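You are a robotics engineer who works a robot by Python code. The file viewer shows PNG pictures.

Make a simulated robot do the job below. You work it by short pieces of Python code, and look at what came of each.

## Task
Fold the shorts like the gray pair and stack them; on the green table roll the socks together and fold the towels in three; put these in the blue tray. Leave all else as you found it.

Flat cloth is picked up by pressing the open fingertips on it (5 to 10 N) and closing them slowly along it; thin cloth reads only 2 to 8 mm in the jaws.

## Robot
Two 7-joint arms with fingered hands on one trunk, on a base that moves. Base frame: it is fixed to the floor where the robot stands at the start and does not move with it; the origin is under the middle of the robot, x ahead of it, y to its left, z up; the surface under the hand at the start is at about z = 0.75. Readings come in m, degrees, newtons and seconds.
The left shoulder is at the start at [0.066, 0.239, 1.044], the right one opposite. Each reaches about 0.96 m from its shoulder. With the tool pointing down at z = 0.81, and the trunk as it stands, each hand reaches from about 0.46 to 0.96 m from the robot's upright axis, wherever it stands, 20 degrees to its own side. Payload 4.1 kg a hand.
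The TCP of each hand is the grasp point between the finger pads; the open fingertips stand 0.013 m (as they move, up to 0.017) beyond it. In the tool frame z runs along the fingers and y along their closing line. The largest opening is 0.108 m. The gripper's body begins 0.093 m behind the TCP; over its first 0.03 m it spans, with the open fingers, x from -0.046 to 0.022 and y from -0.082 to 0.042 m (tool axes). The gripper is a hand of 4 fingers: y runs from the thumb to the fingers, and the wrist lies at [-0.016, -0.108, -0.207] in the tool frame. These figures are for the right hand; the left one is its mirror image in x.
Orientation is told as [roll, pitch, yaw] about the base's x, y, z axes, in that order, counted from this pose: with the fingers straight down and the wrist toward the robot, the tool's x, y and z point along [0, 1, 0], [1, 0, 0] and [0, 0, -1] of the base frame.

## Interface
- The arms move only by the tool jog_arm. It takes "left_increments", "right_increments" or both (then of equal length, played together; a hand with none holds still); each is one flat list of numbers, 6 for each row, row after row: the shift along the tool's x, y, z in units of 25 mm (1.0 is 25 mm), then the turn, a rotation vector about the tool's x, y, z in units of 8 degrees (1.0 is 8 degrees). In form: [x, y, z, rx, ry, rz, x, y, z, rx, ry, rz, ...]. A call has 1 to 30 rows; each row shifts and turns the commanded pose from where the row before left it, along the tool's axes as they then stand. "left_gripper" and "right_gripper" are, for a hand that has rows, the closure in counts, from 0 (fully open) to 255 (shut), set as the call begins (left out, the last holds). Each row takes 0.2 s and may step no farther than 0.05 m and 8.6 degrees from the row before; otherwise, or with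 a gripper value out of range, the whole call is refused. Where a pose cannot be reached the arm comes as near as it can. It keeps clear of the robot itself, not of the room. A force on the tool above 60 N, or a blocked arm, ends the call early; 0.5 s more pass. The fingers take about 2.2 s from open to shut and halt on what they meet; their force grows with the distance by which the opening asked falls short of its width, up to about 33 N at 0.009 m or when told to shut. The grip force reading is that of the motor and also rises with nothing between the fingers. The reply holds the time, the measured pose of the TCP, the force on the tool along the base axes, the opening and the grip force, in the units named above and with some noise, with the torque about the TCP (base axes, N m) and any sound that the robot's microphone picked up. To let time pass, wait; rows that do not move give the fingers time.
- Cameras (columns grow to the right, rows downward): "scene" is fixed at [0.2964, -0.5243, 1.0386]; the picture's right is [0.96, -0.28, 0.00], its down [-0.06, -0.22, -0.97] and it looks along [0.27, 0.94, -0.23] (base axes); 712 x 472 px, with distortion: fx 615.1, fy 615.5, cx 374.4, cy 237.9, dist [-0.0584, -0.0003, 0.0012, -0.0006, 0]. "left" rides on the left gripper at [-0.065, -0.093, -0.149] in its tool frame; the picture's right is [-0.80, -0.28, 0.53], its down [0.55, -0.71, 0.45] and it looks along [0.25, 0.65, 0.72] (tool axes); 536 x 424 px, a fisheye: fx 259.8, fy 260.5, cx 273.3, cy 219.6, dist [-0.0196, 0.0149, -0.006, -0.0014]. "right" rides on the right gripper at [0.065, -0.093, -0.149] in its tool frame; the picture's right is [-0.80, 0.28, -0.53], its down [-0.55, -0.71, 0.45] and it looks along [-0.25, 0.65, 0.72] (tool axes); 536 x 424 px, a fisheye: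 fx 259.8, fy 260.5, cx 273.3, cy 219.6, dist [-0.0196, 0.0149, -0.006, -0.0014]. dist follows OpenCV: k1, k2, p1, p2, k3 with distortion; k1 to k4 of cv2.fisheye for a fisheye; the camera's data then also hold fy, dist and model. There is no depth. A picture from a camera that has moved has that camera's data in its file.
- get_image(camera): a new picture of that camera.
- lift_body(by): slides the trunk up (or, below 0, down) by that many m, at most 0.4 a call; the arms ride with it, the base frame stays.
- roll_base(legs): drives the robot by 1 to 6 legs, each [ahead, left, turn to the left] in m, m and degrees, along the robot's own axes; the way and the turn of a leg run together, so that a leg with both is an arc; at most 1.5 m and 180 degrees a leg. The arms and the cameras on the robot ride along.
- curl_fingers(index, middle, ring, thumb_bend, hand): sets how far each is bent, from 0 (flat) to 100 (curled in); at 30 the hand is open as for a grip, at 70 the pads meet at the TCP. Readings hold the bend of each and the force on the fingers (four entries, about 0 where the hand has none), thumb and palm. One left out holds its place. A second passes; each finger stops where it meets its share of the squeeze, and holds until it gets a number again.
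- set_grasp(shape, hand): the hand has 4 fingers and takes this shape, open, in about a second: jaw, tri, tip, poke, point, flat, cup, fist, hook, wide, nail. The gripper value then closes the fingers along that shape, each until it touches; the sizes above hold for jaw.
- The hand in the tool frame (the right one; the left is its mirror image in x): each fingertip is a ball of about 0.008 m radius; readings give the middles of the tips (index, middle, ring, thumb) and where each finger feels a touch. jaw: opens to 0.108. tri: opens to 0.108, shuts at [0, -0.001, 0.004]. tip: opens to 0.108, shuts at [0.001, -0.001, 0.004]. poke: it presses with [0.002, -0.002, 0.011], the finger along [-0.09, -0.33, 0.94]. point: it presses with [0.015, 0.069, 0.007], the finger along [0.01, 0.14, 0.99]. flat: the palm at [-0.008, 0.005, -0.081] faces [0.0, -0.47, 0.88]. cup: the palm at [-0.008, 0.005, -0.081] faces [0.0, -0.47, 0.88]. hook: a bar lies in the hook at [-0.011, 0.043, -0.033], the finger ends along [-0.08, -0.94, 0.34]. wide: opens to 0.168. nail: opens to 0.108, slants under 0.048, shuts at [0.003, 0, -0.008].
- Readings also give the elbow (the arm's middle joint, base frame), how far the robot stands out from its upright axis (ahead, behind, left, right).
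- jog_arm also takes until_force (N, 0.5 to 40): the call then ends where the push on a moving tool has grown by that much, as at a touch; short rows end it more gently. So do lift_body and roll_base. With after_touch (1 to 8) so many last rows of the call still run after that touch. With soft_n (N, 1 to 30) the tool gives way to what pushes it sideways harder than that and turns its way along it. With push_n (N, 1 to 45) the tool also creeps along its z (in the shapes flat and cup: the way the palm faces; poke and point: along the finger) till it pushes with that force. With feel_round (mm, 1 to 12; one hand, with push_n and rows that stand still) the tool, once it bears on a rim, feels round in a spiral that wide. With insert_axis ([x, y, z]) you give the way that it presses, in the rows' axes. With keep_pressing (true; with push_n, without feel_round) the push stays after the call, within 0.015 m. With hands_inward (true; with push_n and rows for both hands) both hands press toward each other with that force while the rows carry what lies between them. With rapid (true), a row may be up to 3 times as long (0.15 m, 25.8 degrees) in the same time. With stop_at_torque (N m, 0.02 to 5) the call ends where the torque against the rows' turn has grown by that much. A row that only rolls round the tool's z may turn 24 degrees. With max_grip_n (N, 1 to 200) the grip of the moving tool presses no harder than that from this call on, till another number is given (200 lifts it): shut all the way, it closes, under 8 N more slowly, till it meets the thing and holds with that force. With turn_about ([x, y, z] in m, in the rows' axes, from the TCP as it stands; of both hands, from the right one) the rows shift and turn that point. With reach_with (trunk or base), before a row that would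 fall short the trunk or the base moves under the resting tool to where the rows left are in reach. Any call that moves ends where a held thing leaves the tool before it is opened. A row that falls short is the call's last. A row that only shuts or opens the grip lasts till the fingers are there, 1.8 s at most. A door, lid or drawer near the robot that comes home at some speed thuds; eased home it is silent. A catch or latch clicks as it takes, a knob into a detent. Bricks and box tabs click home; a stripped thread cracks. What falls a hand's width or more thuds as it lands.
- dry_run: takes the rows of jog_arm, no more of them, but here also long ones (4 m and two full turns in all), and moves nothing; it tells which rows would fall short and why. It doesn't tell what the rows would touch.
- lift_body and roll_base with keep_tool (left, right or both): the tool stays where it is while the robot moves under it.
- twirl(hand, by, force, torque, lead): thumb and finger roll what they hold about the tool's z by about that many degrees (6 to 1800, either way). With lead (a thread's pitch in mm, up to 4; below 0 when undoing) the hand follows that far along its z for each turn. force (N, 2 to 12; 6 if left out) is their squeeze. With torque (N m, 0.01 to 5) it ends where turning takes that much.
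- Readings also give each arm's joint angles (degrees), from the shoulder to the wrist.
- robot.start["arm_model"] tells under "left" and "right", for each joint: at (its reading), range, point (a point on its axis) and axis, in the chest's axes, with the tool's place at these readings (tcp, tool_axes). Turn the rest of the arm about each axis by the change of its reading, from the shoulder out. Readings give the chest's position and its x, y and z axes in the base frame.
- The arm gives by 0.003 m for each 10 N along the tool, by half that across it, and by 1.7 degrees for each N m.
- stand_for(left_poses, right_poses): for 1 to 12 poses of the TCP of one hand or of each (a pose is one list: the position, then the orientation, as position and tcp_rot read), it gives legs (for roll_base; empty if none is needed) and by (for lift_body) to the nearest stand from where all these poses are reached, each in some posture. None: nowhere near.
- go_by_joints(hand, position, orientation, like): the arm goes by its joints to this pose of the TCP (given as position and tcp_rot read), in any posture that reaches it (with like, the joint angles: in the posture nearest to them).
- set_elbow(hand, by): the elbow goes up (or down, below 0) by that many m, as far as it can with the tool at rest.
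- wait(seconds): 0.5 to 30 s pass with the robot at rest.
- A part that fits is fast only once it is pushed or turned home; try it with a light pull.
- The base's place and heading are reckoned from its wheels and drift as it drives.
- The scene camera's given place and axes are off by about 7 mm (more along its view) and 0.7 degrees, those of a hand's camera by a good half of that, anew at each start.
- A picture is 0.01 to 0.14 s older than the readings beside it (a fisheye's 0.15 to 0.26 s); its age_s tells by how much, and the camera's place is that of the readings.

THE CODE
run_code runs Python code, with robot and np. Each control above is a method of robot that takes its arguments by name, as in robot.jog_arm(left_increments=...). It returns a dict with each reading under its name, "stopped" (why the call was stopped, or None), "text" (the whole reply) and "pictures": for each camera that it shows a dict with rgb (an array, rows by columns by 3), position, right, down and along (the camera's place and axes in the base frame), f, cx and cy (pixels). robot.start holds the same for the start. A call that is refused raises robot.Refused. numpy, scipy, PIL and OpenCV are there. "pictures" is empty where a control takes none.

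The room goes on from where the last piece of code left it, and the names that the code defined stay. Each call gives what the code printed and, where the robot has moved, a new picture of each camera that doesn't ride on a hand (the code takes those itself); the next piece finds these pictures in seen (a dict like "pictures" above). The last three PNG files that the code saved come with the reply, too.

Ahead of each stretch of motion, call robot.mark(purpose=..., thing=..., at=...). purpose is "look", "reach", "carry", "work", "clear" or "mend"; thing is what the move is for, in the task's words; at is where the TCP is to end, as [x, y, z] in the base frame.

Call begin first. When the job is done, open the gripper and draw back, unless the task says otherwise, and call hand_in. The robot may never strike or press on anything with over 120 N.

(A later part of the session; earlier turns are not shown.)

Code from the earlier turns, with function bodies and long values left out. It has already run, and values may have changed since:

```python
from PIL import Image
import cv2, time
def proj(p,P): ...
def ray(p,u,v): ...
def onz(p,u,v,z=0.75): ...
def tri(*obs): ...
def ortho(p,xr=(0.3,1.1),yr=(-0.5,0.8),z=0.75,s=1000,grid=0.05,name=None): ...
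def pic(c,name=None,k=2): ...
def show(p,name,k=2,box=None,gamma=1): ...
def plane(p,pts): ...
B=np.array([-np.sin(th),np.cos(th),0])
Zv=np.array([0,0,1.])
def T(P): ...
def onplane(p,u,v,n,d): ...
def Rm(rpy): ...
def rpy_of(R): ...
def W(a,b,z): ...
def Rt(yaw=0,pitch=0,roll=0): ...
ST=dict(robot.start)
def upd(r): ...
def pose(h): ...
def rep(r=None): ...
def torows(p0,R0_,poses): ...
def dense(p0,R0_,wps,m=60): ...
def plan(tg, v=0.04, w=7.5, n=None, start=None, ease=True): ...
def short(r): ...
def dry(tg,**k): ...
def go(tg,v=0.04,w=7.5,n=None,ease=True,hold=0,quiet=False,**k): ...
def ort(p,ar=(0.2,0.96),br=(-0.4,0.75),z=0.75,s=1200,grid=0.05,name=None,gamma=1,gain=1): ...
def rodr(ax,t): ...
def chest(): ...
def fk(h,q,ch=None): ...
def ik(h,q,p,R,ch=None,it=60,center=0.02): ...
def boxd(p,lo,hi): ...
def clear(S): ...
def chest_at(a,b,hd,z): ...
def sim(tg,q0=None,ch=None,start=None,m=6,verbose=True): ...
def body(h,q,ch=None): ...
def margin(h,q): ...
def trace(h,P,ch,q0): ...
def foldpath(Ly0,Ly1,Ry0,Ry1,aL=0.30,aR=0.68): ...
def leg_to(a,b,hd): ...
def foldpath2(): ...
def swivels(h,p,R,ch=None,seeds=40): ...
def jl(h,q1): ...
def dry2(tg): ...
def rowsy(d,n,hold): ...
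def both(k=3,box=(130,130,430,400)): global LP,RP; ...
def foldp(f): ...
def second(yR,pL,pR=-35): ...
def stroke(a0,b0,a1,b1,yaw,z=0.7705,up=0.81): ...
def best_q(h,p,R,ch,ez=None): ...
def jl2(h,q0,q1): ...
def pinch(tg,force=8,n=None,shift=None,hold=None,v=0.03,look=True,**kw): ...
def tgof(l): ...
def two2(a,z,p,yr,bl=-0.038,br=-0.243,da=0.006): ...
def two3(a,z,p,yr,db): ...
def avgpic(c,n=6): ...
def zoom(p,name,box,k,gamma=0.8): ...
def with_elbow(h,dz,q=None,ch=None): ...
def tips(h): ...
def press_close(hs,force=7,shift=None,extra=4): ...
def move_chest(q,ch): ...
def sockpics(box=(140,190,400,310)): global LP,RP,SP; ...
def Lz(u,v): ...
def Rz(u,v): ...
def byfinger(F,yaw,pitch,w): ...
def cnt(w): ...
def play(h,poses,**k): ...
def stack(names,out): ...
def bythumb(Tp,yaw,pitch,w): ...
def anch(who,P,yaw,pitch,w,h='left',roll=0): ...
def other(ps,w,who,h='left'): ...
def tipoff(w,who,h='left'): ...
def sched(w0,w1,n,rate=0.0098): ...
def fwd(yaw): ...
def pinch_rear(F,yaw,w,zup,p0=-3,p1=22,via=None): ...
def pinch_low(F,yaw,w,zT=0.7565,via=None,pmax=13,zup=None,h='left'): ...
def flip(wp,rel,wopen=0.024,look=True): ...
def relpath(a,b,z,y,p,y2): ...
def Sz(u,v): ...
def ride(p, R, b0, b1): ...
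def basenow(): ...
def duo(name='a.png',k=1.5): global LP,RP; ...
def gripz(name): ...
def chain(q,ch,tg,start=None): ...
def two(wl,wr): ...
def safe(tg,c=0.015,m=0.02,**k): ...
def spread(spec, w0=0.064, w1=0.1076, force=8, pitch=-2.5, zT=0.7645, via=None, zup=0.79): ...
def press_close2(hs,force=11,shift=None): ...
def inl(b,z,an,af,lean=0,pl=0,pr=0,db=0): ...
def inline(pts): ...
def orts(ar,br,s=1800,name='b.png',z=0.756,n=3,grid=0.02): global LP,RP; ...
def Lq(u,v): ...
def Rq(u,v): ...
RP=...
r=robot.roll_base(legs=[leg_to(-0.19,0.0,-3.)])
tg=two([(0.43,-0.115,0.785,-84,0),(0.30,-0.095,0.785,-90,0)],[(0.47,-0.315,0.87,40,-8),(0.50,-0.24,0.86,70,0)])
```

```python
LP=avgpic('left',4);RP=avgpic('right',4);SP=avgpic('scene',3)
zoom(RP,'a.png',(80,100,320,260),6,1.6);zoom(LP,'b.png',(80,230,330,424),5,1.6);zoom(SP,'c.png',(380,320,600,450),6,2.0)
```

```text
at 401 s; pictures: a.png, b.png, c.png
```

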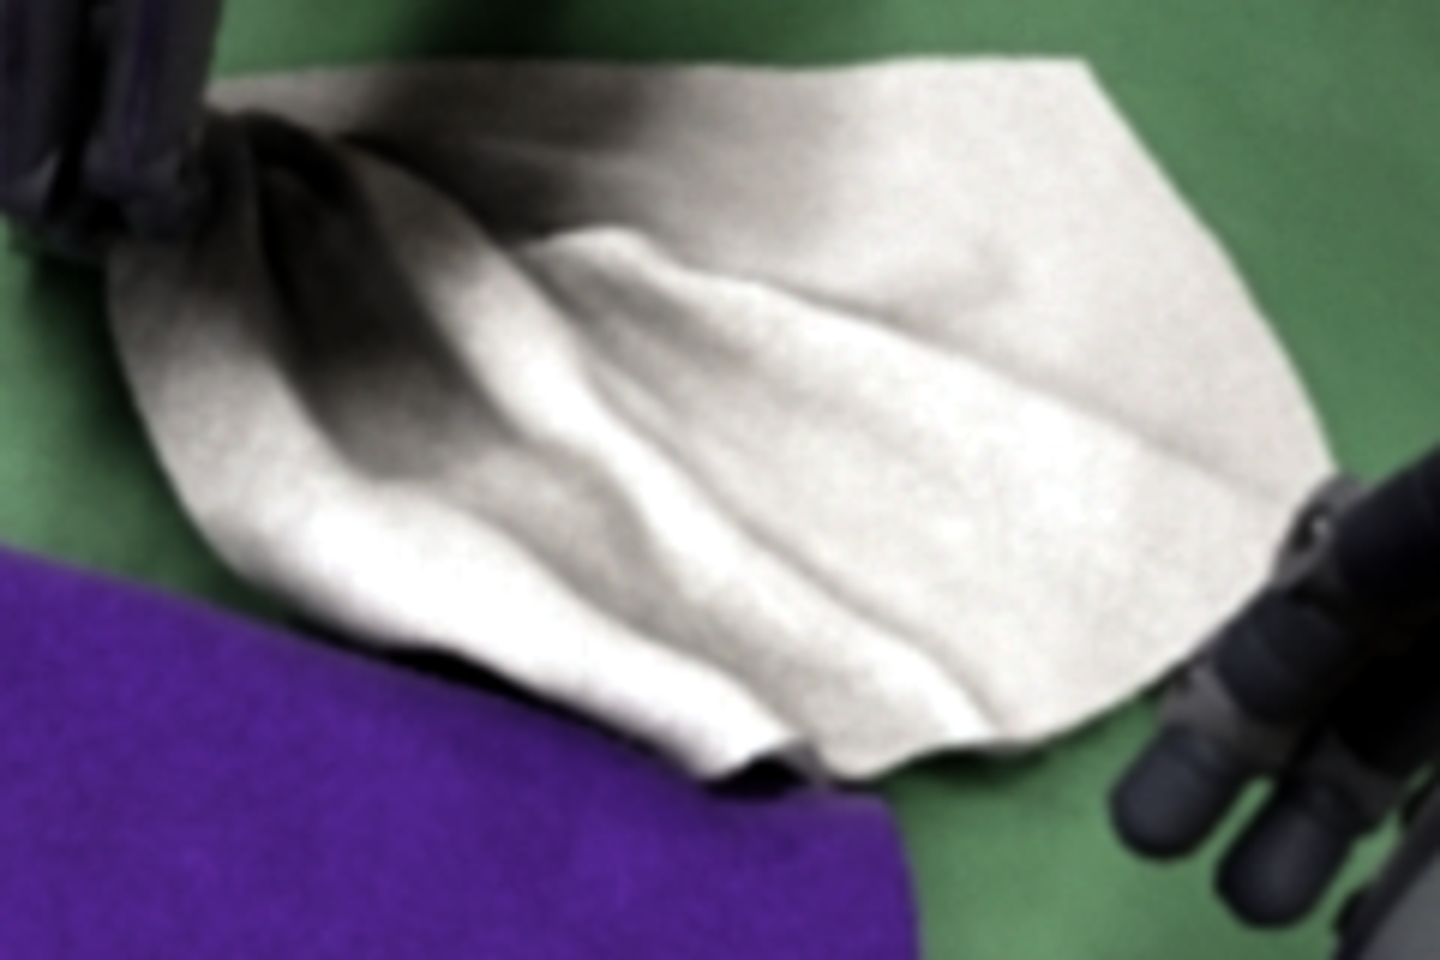

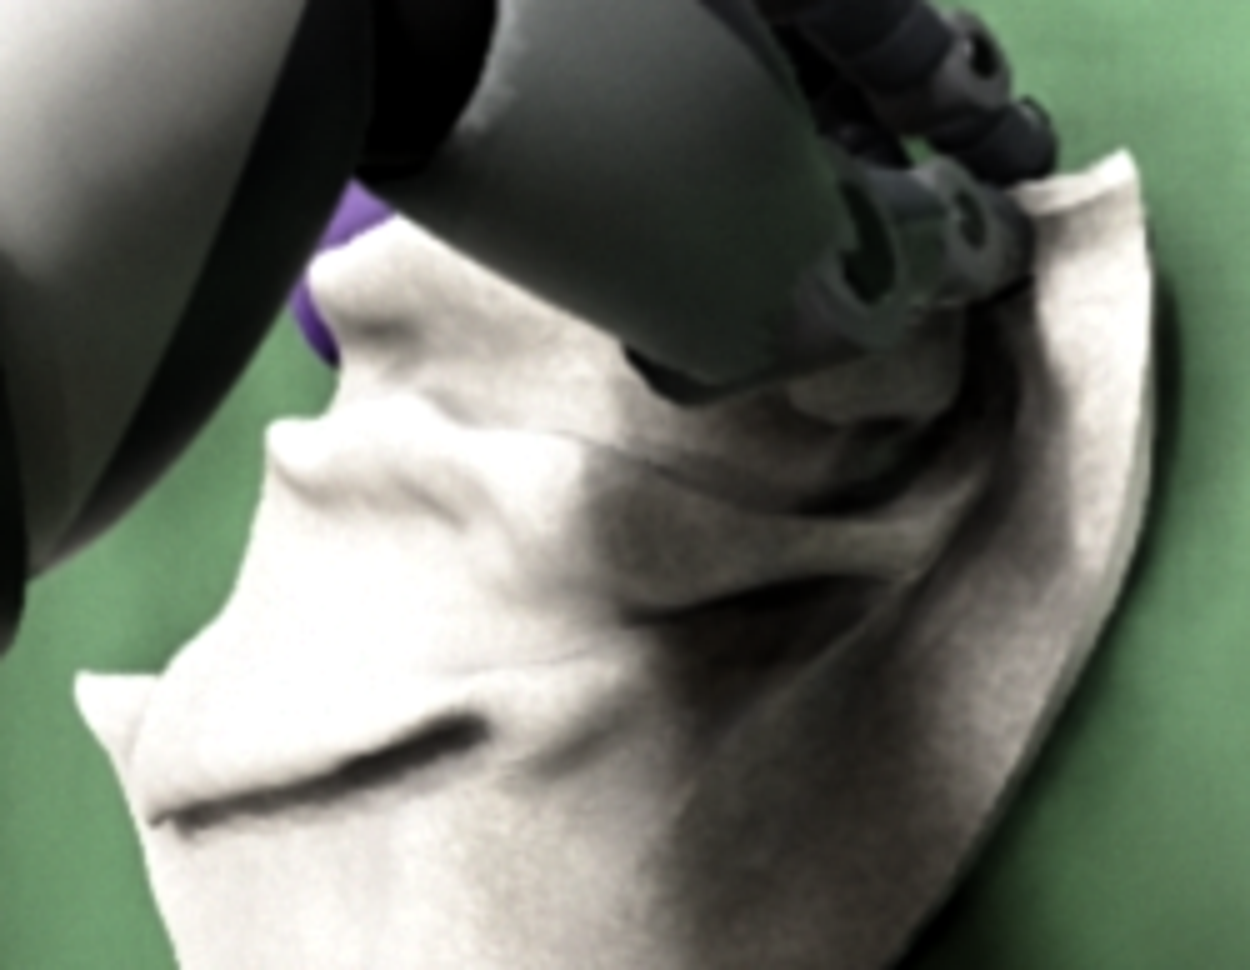

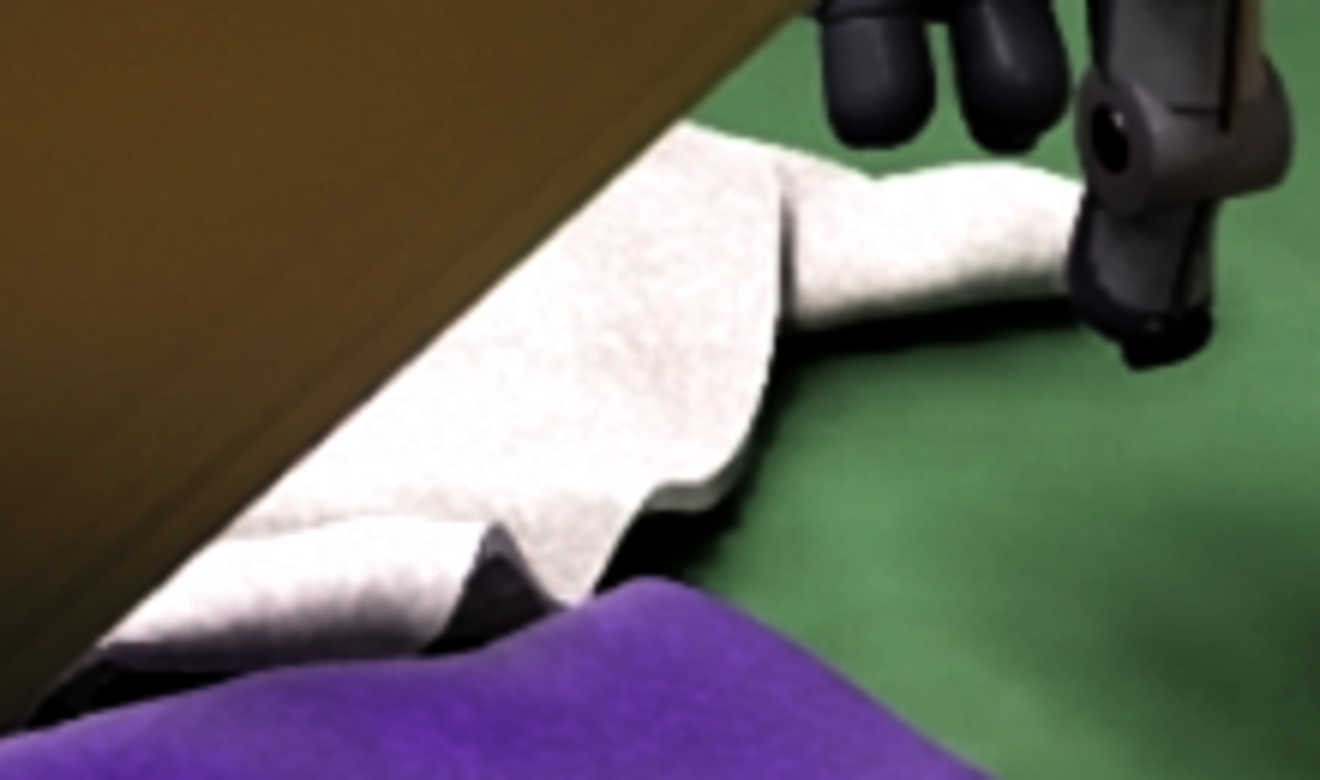

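```python
FL=onz(LP,80+78/5,230+678/5,0.757);NL=onz(RP,80+1085/6,100+58/6,0.756)
print('FL',np.round(T(FL),3),'NL',np.round(T(NL),3),np.linalg.norm(FL-NL))
X,e=tri((RP,80+705/6,100+778/6),(SP,380+425/6,320+652/6));print('FR?',np.round(T(X),3),e)
X,e=tri((RP,80+792/6,100+742/6),(SP,380+495/6,320+525/6),(LP,80+312/5,230+268/5));print('wave1',np.round(T(X),3),e)
X,e=tri((RP,80+860/6,100+778/6),(SP,380+575/6,320+603/6));print('valley',np.round(T(X),3),e)
X,e=tri((RP,80+970/6,100+742/6),(SP,380+660/6,320+485/6),(LP,80+270/5,230+428/5));print('wave2',np.round(T(X),3),e)
ort(LP,(0.22,0.80),(-0.25,0.25),z=0.757,s=1600,grid=0.05,name='b.png',gamma=1.3)
```

```text
FL [ 0.694 -0.118  0.757] NL [0.542 0.121 0.756] 0.2831289423788835
FR? [ 0.466 -0.169  0.763] [array([0.6, 0.8]), array([-1.3, -0.3])]
wave1 [ 0.474 -0.172  0.784] [array([-1. ,  3.1]), array([-2.1, -2. ]), array([-0.8,  1.2])]
valley [ 0.5   -0.156  0.756] [array([1.1, 1.3]), array([-2.2, -0.4])]
wave2 [ 0.517 -0.151  0.77 ] [array([1.4, 2.2]), array([-3. , -1.5]), array([0.5, 0.1])]
at 401 s; pictures: b.png
```

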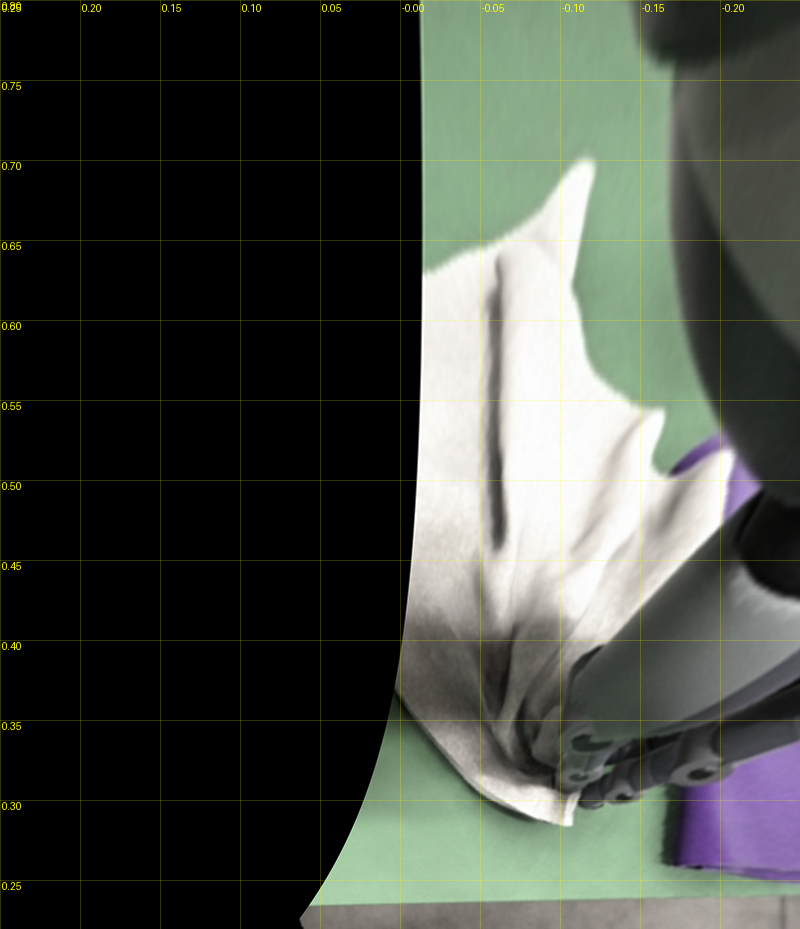

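```python
robot.mark(purpose='mend',thing='white towel: roll out its tucked corner',at=[float(x) for x in W(0.485,-0.05,0.778)])
tg={'right':[anch('F',(0.485,-0.12,0.83),85,20,0.044,'right'),anch('F',(0.485,-0.108,0.79),90,30,0.044,'right'),anch('F',(0.485,-0.108,0.765),90,30,0.044,'right')]}
if safe({'right':tg['right']+[anch('F',(0.485,-0.03,0.765),90,30,0.044,'right')]},verbose=2):
    go(tg,v=0.03,quiet=True)
    upd(robot.jog_arm(right_increments=[0.]*12,push_n=4));print(np.round(tips('right'),3),ST['right_wrist_force'])
    p,R=pose('right')
    go({'right':[(p+B*0.075-Zv*0.001,R)]},v=0.015)
    duo('a.png');zoom(RP,'b.png',(130,170,400,400),4,1.3)
```

```text
0 {'right': ([59, 51, -42, 91, 93, -72, -29], [0.17, -0.49, 1.01])}
1 {'right': ([73, 39, -59, 87, 88, -83, -28], [0.24, -0.4, 1.04])}
2 {'right': ([77, 34, -70, 83, 87, -83, -30], [0.25, -0.36, 1.05])}
3 {'right': ([77, 33, -74, 82, 87, -79, -30], [0.25, -0.36, 1.05])}
4 {'right': ([81, 24, -76, 75, 88, -78, -27], [0.27, -0.29, 1.06])}
err {'right': np.float64(0.0)} clear {'right': (np.float64(0.048), 'wrist-shelf', 1.0)} mutual (np.float64(0.037), 'wrist/cam', 4.0)
[[ 0.476 -0.11   0.762]
 [ 0.495 -0.11   0.762]
 [ 0.513 -0.107  0.765]
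 [ 0.488 -0.162  0.793]] [1.2, -1.4, 2.1]
t 405.5 stopped None
  left T [ 0.3006 -0.0946  0.785 ] rpy [  0.1  -0.3 -90. ] F [1.1, -1.3, -0.9] w 0.0 ff 33.2 elb [0.26 0.35 0.98] q [64.2, 37.1, -71.2, 120.9, 66.7, -55.7, 7.9]
  right T [ 0.485  -0.0581  0.7798] rpy [ 0.1 30.2 90.2] F [0.9, -5.1, 4.6] w 0.0449 ff 0.1 elb [ 0.26 -0.3   1.01] q [73.9, 22.6, -64.9, 76.5, 78.4, -86.3, -27.9]
  base [-0.1861, -0.0362, 6.5] chest [-0.1823, -0.0324, 1.0859]
at 406 s; pictures: scene, a.png, b.png
```

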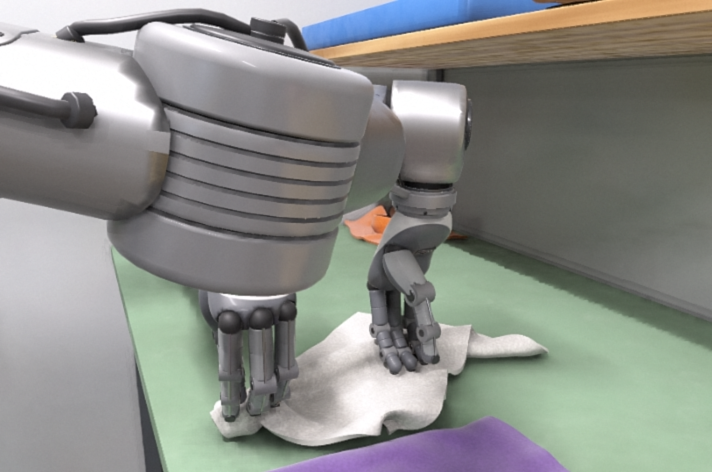

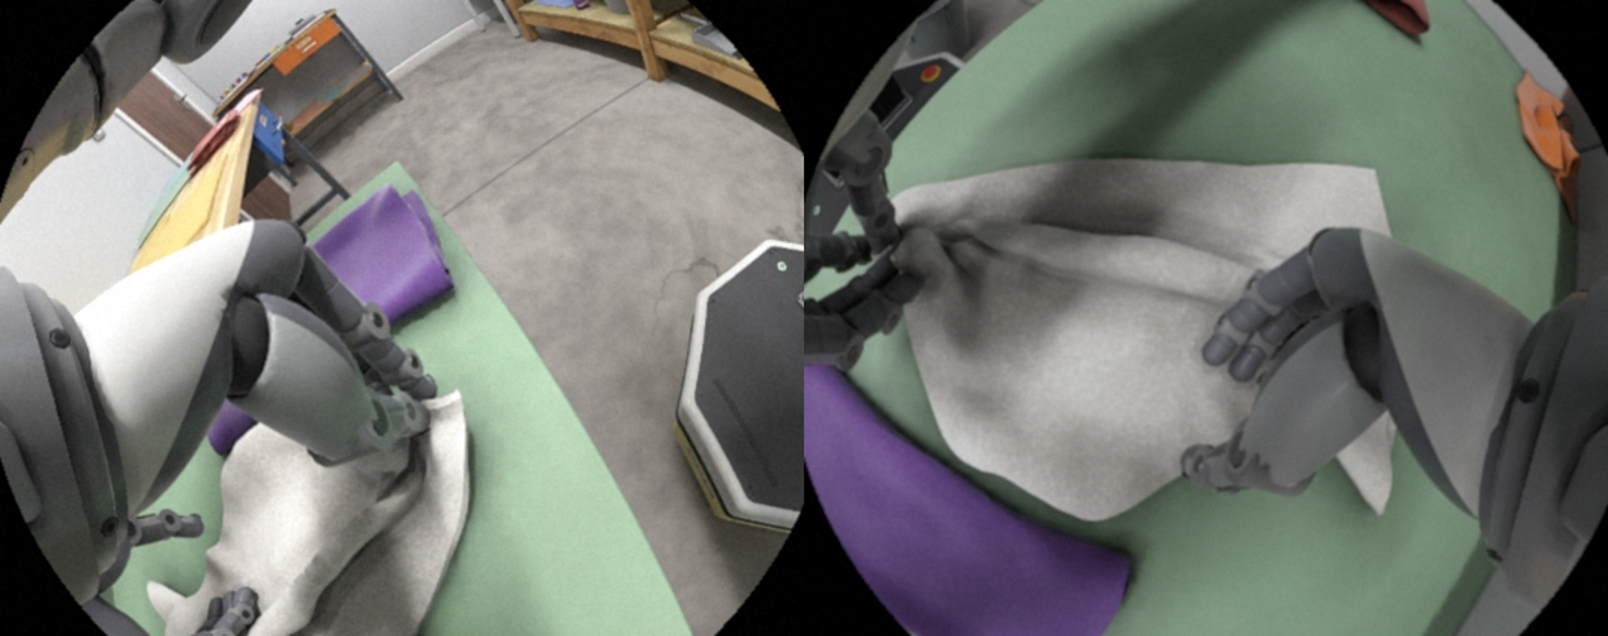

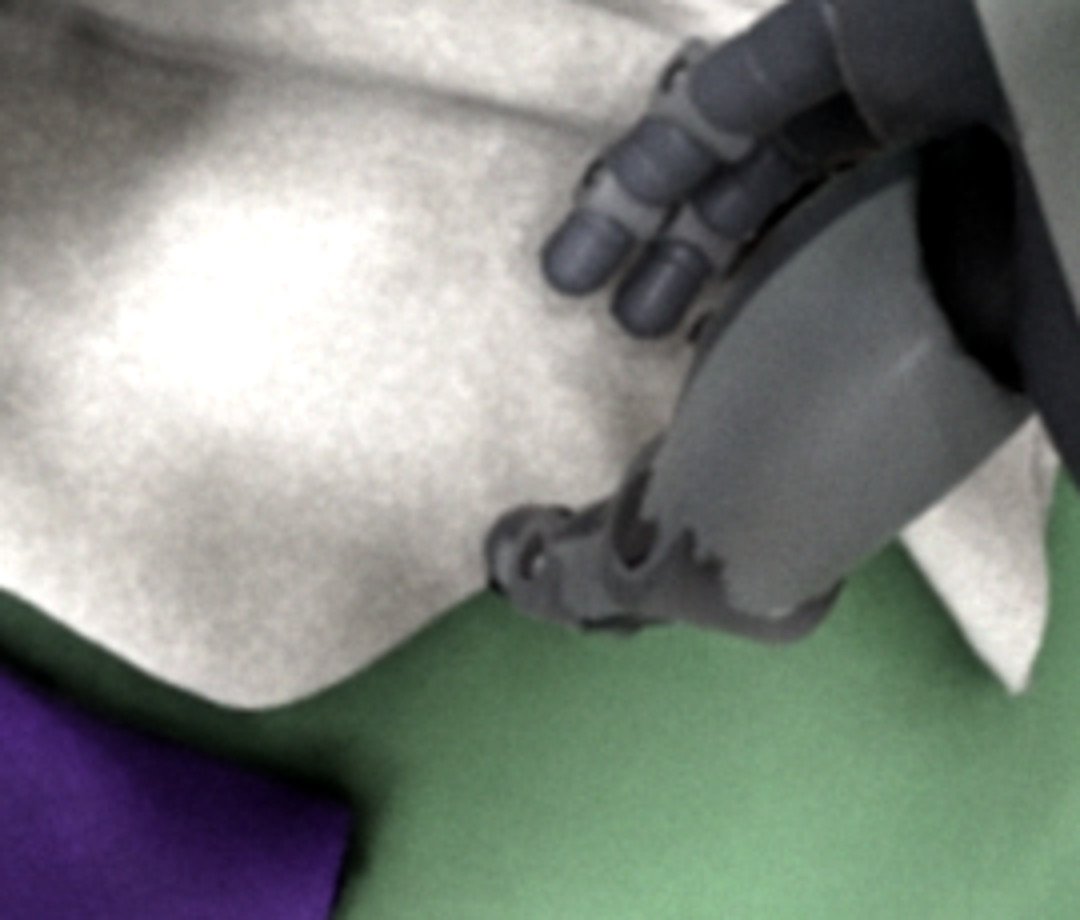

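```python
SP=avgpic('scene',5);LP=avgpic('left',3);RP=avgpic('right',3)
zoom(SP,'a.png',(200,300,560,460),4,1.8)
I1=ort(RP,(0.26,0.72),(-0.22,0.16),z=0.757,s=2000,grid=0.02,gamma=1.1);I2=ort(SP,(0.26,0.72),(-0.22,0.16),z=0.757,s=2000,grid=0.02,gamma=1.6)
Image.fromarray(np.hstack([np.array(I1),np.array(I2)])).save('b.png')
```

```text
at 406 s; pictures: a.png, b.png
```

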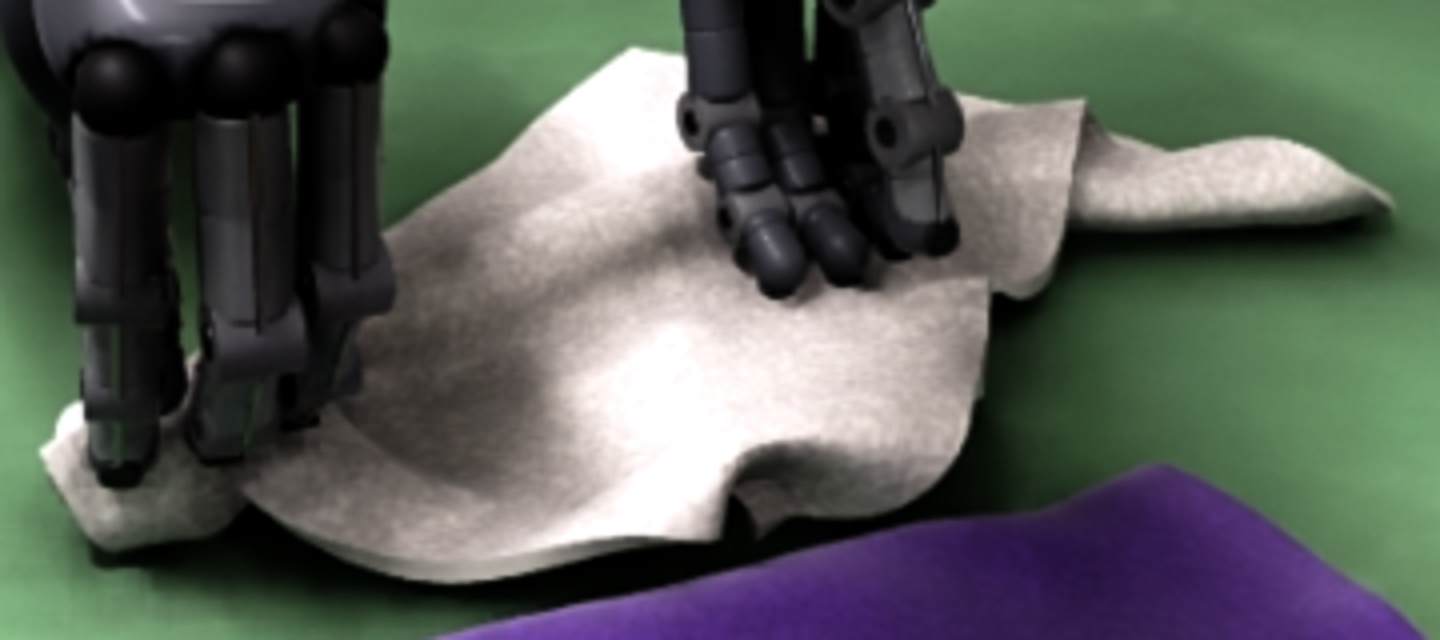

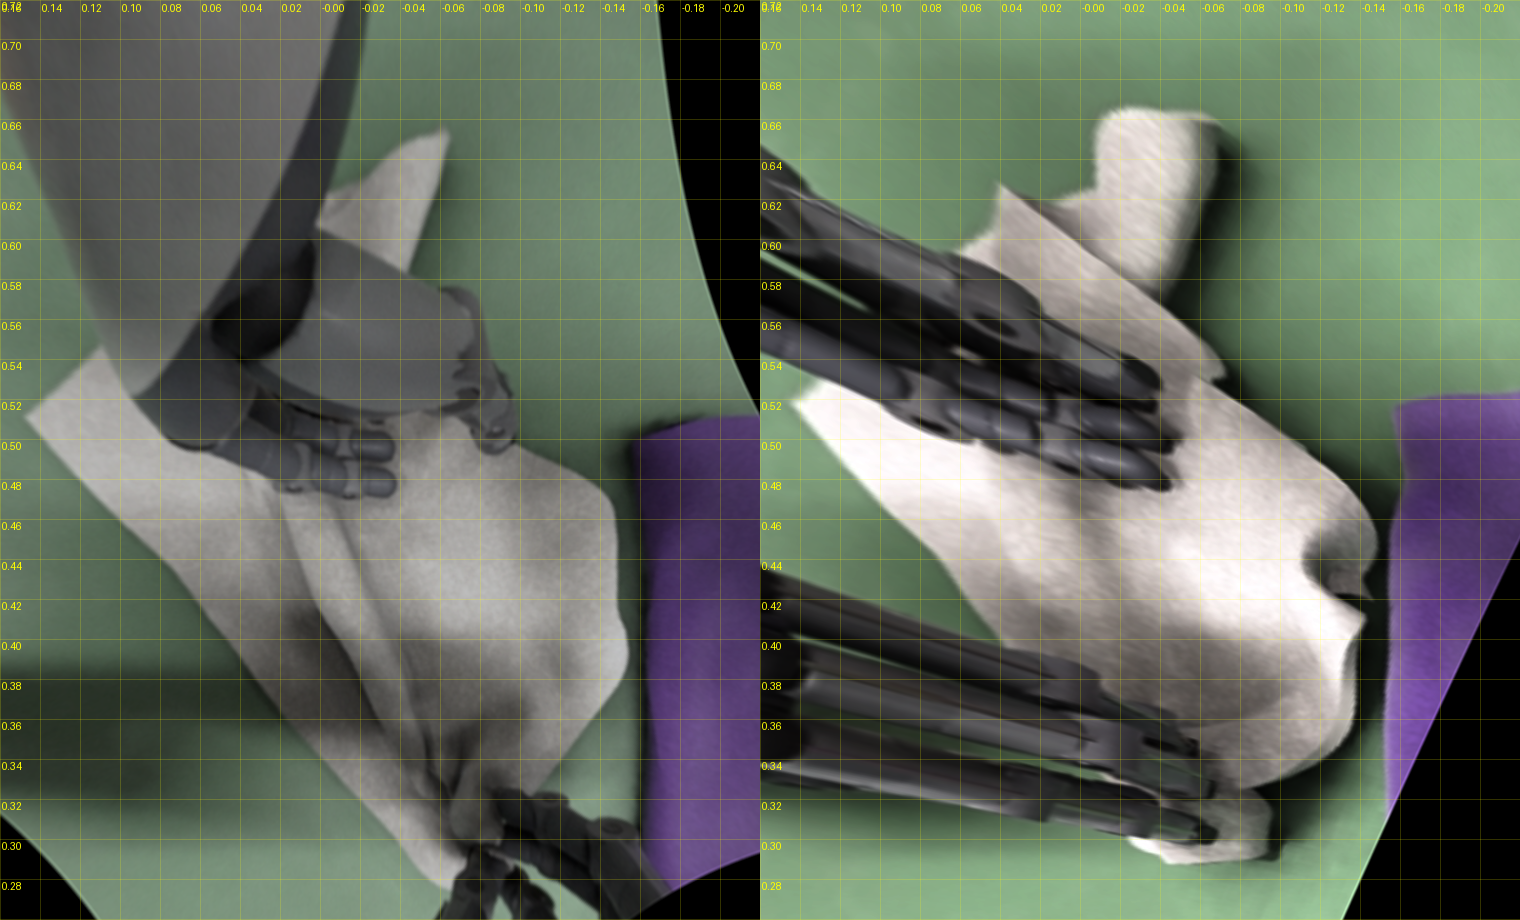

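```python
tg=two([(0.305,-0.092,0.80,-90,0),(0.33,-0.07,0.90,-92,0),(0.36,-0.05,1.04,-100,0)],[(0.487,-0.075,0.81,90,20),(0.50,-0.19,0.86,80,0),(0.50,-0.25,0.88,70,-10)])
if safe(tg,verbose=2):
    go(tg,v=0.03)
    time.sleep(0.5);duo('a.png')
```

```text
0 {'left': ([64, 37, -71, 121, 67, -56, 8], [0.26, 0.35, 0.98]), 'right': ([74, 23, -66, 77, 79, -86, -28], [0.26, -0.3, 1.02])}
1 {'left': ([65, 38, -70, 121, 70, -56, 7], [0.26, 0.35, 0.99]), 'right': ([74, 30, -64, 81, 87, -79, -31], [0.25, -0.34, 1.03])}
2 {'left': ([74, 43, -62, 120, 87, -60, 1], [0.27, 0.37, 1.07]), 'right': ([66, 48, -50, 87, 100, -71, -37], [0.2, -0.46, 1.03])}
3 {'left': ([86, 45, -52, 107, 110, -73, -15], [0.27, 0.36, 1.15]), 'right': ([58, 56, -42, 91, 104, -64, -36], [0.15, -0.52, 1.02])}
err {'left': np.float64(0.0), 'right': np.float64(0.0)} clear {'left': (np.float64(0.086), 'palm-table', 0.0), 'right': (np.float64(0.048), 'wrist-shelf', 1.5)} mutual (np.float64(0.037), 'wrist/cam', 0.0)
t 409.4 stopped None
  left T [ 0.3599 -0.0518  1.0401] rpy [ -0.1   0.1 -99.7] F [0.8, -1.5, -1.5] w 0.0 ff 32.8 elb [0.27 0.36 1.15] q [86.3, 45.1, -51.4, 107.9, 110.2, -73.0, -13.7]
  right T [ 0.499  -0.251   0.8789] rpy [-0.3 -9.9 70. ] F [-0.2, -1.7, -0.7] w 0.046 ff 0.1 elb [ 0.15 -0.51  1.  ] q [54.1, 53.6, -34.6, 92.1, 99.0, -68.9, -34.3]
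  base [-0.1861, -0.0362, 6.5] chest [-0.1819, -0.0335, 1.0826]
at 410 s; pictures: scene, a.png
```

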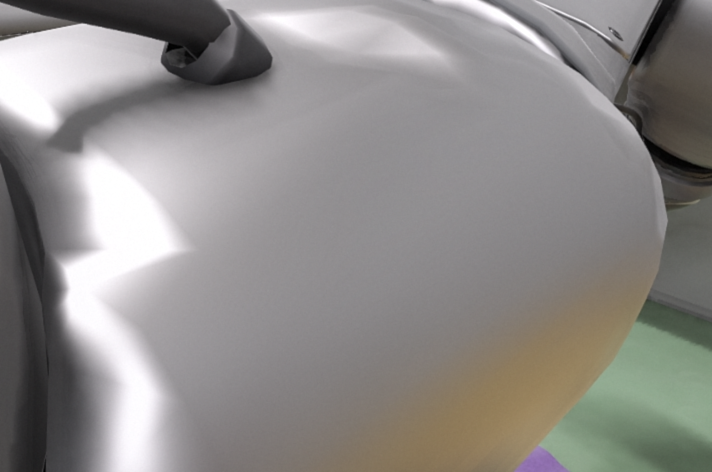

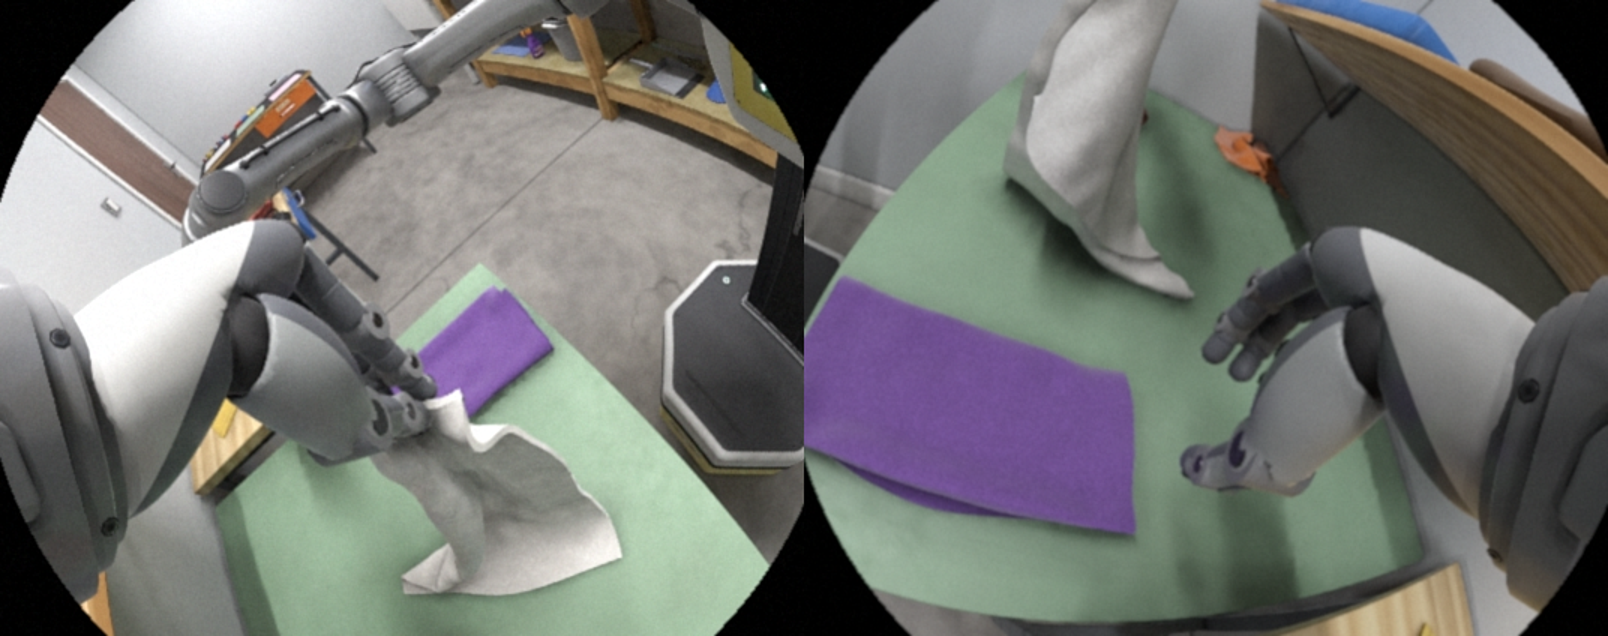

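```python
LP=avgpic('left',4);RP=avgpic('right',4)
zoom(RP,'a.png',(110,0,290,215),6,1.3);zoom(LP,'b.png',(230,240,430,410),6,1.3)
```

```text
at 410 s; pictures: a.png, b.png
```

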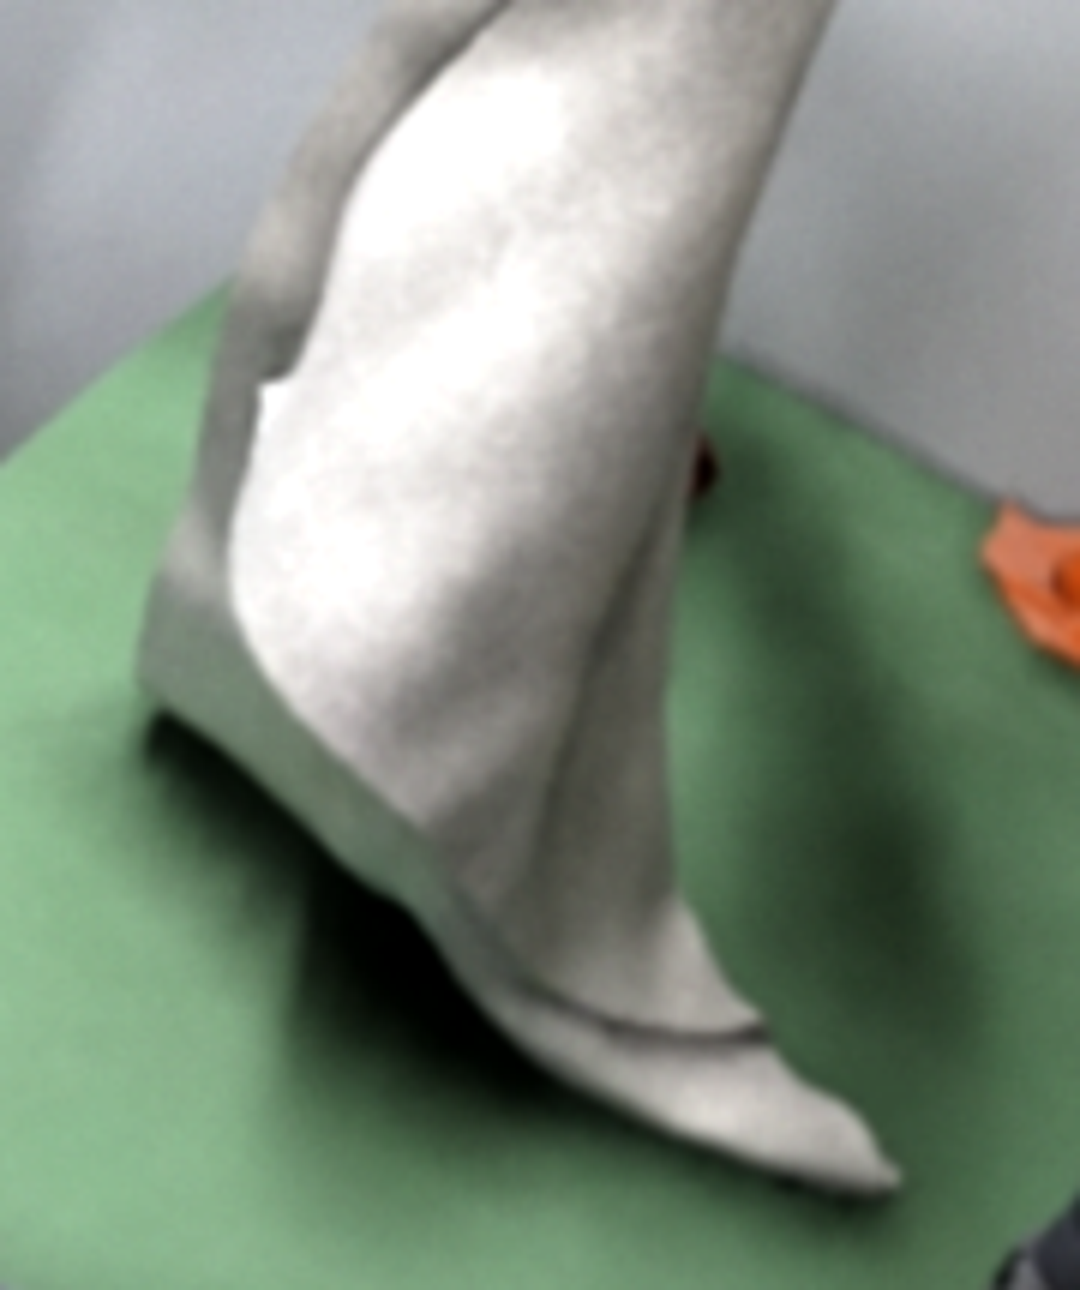

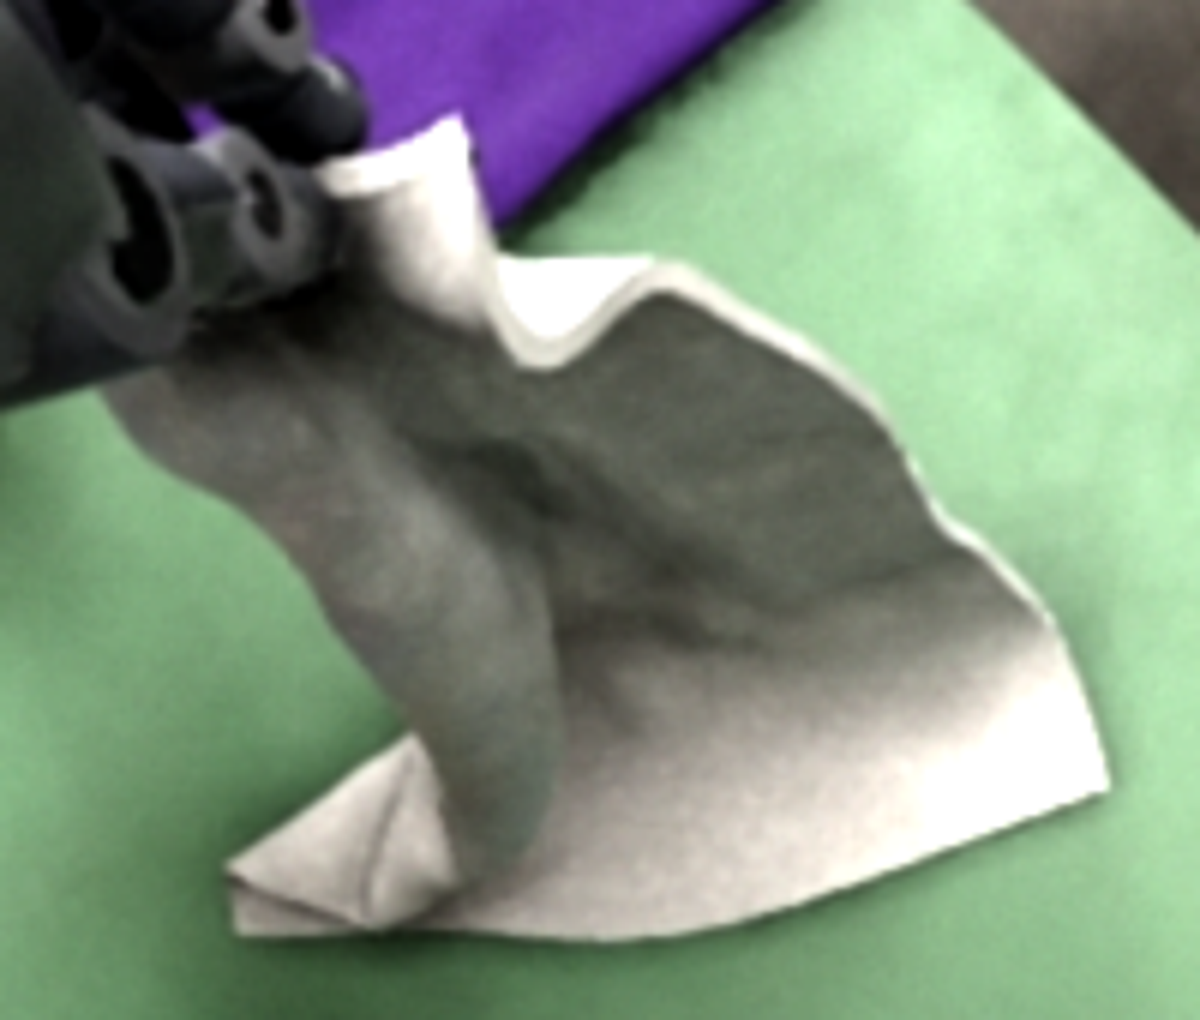

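```python
print('NL',np.round(T(onz(LP,230+1108/6,240+790/6,0.756)),3),'FL',np.round(T(onz(LP,230+240/6,240+935/6,0.756)),3),'edge',np.round(T(onz(LP,230+1055/6,240+625/6,0.758)),3))
print('tip R',np.round(T(onz(RP,110+900/6,1180/6,0.756)),3),'long edge foot',np.round(T(onz(RP,110+150/6,700/6,0.76)),3))
ort(LP,(0.22,0.70),(-0.25,0.25),z=0.756,s=1800,grid=0.05,name='a.png',gamma=1.2)
```

```text
NL [0.345 0.072 0.756] FL [ 0.586 -0.029  0.756] edge [0.331 0.027 0.758]
tip R [ 0.586 -0.027  0.756] long edge foot [0.34 0.04 0.76]
at 410 s; pictures: a.png
```

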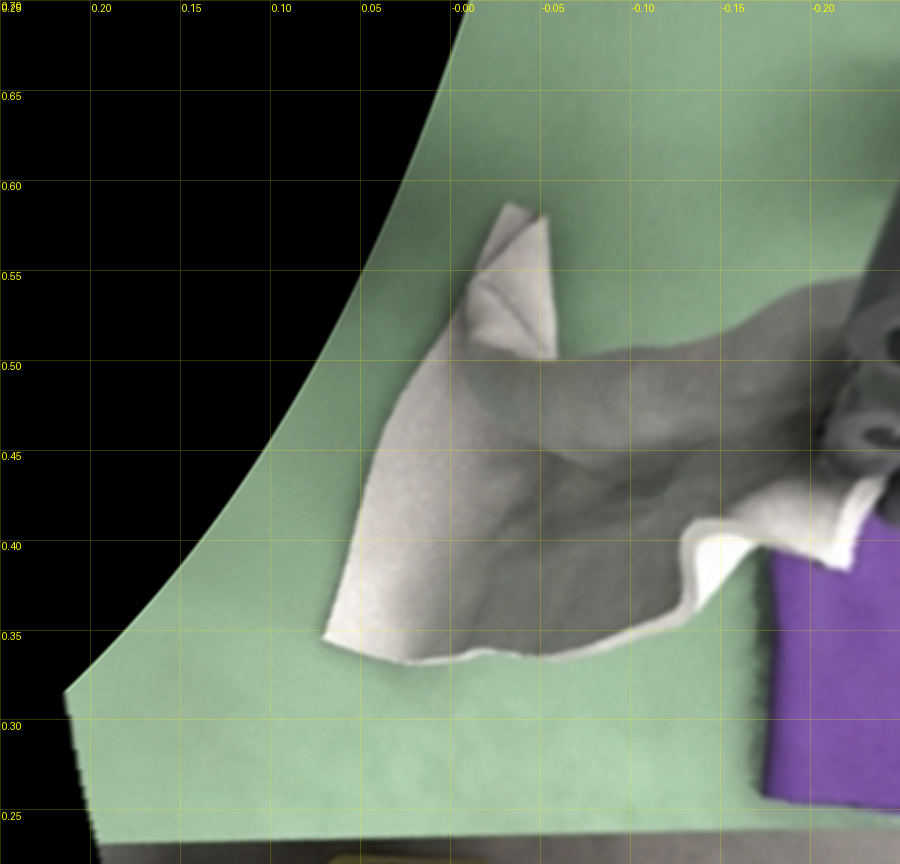

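```python
robot.mark(purpose='mend',thing='white towel: lay the corner down to take the long edge in both hands',at=[float(x) for x in W(0.545,-0.115,0.775)])
tg=two([(0.42,-0.075,0.96,-88,0),(0.50,-0.115,0.84,-78,-4),(0.545,-0.128,0.80,-75,-3),(0.545,-0.115,0.775,-75,0)],[(0.49,-0.29,0.88,65,-10),(0.47,-0.33,0.885,55,-10),(0.47,-0.33,0.885,55,-10),(0.47,-0.33,0.885,55,-10)])
if safe(tg,verbose=2):
    go(tg,v=0.03)
    duo('a.png')
```

```text
0 {'left': ([86, 45, -51, 108, 110, -73, -14], [0.27, 0.36, 1.15]), 'right': ([54, 54, -35, 92, 99, -69, -34], [0.15, -0.51, 0.99])}
1 {'left': ([82, 41, -59, 102, 97, -65, -8], [0.28, 0.34, 1.1]), 'right': ([51, 57, -33, 94, 99, -67, -32], [0.12, -0.53, 1.0])}
2 {'left': ([74, 30, -64, 85, 85, -54, -10], [0.29, 0.29, 1.03]), 'right': ([46, 64, -31, 101, 95, -62, -22], [0.08, -0.57, 1.0])}
3 {'left': ([74, 22, -64, 69, 86, -53, -17], [0.29, 0.24, 1.01]), 'right': ([46, 64, -31, 101, 95, -62, -22], [0.08, -0.57, 1.0])}
4 {'left': ([73, 21, -64, 67, 85, -55, -18], [0.29, 0.23, 1.0]), 'right': ([45, 64, -31, 101, 95, -62, -22], [0.08, -0.57, 1.0])}
err {'left': np.float64(0.0), 'right': np.float64(0.0)} clear {'left': (np.float64(0.06), 'wrist-shelf', 2.5), 'right': (np.float64(0.084), 'wrist-shelf', 0.0)} mutual (np.float64(0.095), 'fing/fing', 1.7)
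t 413.2 stopped None
  left T [ 0.5458 -0.1163  0.7764] rpy [  0.3   0.  -75.7] F [2.0, -1.5, 3.7] w 0.0 ff 33.3 elb [0.29 0.24 1.01] q [74.0, 21.6, -66.5, 67.5, 86.1, -53.1, -18.6]
  right T [ 0.4695 -0.3296  0.8854] rpy [  0.3 -10.3  54.9] F [0.2, -0.1, -0.4] w 0.046 ff 0.0 elb [ 0.08 -0.56  1.01] q [44.9, 64.7, -30.7, 101.7, 95.4, -61.1, -22.0]
  base [-0.1861, -0.0362, 6.5] chest [-0.1822, -0.0344, 1.0868]
at 414 s; pictures: scene, a.png
```

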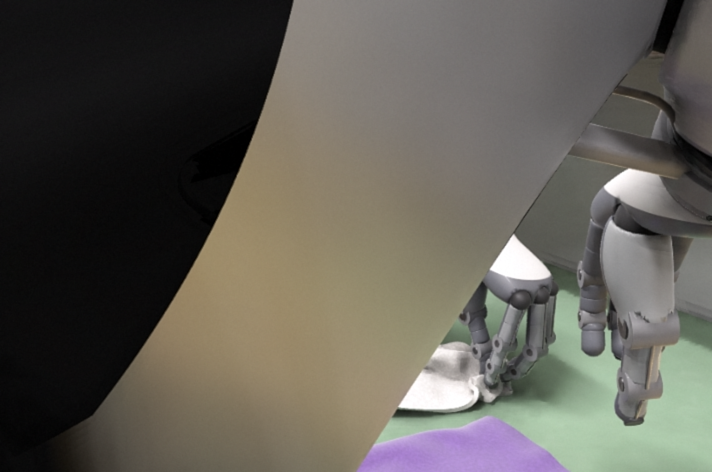

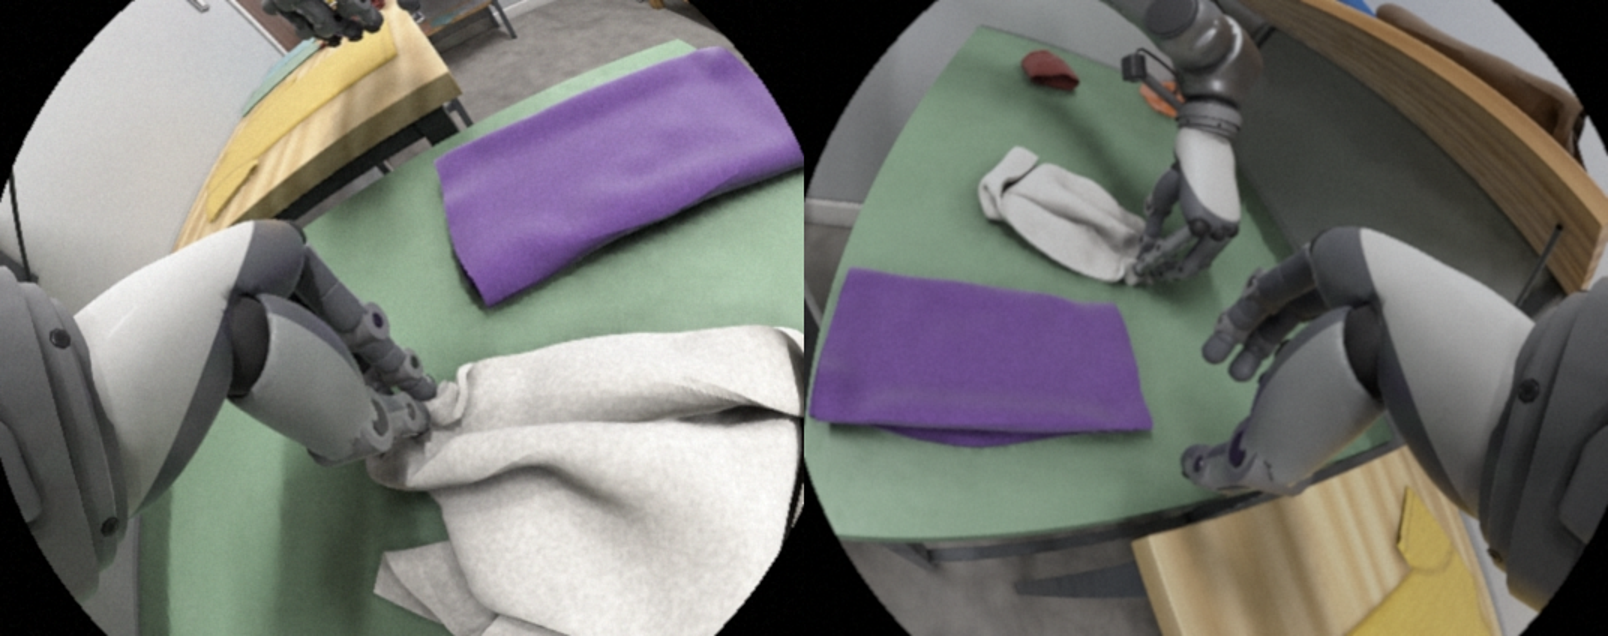

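```python
robot.mark(purpose='reach',thing='white towel: both ends of its long edge',at=[float(x) for x in W(0.37,0.05,0.765)])
go({'left':[(W(0.546,-0.117,0.783),Rt(-75,0))]},n=3,ease=False,quiet=True,left_gripper=cnt(0.045))
tg=two([(0.535,-0.10,0.83,-72,-3),(0.40,0.06,0.87,-50,0)],[(0.47,-0.325,0.885,56,-10),(0.50,-0.19,0.86,72,0)])
if safe(tg):
    go(tg,v=0.04)
    orts((0.28,0.66),(-0.20,0.16),s=2100);duo('a.png')
```

```text
err {'left': np.float64(0.0), 'right': np.float64(0.0)} clear {'left': (np.float64(0.051), 'wrist-shelf', 1.0), 'right': (np.float64(0.064), 'wrist-shelf', 2.0)} mutual (np.float64(0.119), 'fing/fing', 1.3)
t 417.1 stopped None
  left T [0.3996 0.0608 0.8696] rpy [ -0.2  -0.7 -50. ] F [0.5, -1.3, -0.3] w 0.046 ff 0.0 elb [0.2  0.47 1.05] q [63.4, 58.6, -63.0, 127.1, 59.7, -60.3, 38.4]
  right T [ 0.5003 -0.1898  0.8592] rpy [-0.2  0.2 72. ] F [-0.6, -2.3, 1.0] w 0.046 ff 0.0 elb [ 0.18 -0.47  1.  ] q [60.1, 46.7, -43.2, 92.0, 89.9, -72.6, -26.2]
  base [-0.1861, -0.0362, 6.5] chest [-0.1823, -0.0326, 1.087]
at 417 s; pictures: scene, b.png, a.png
```

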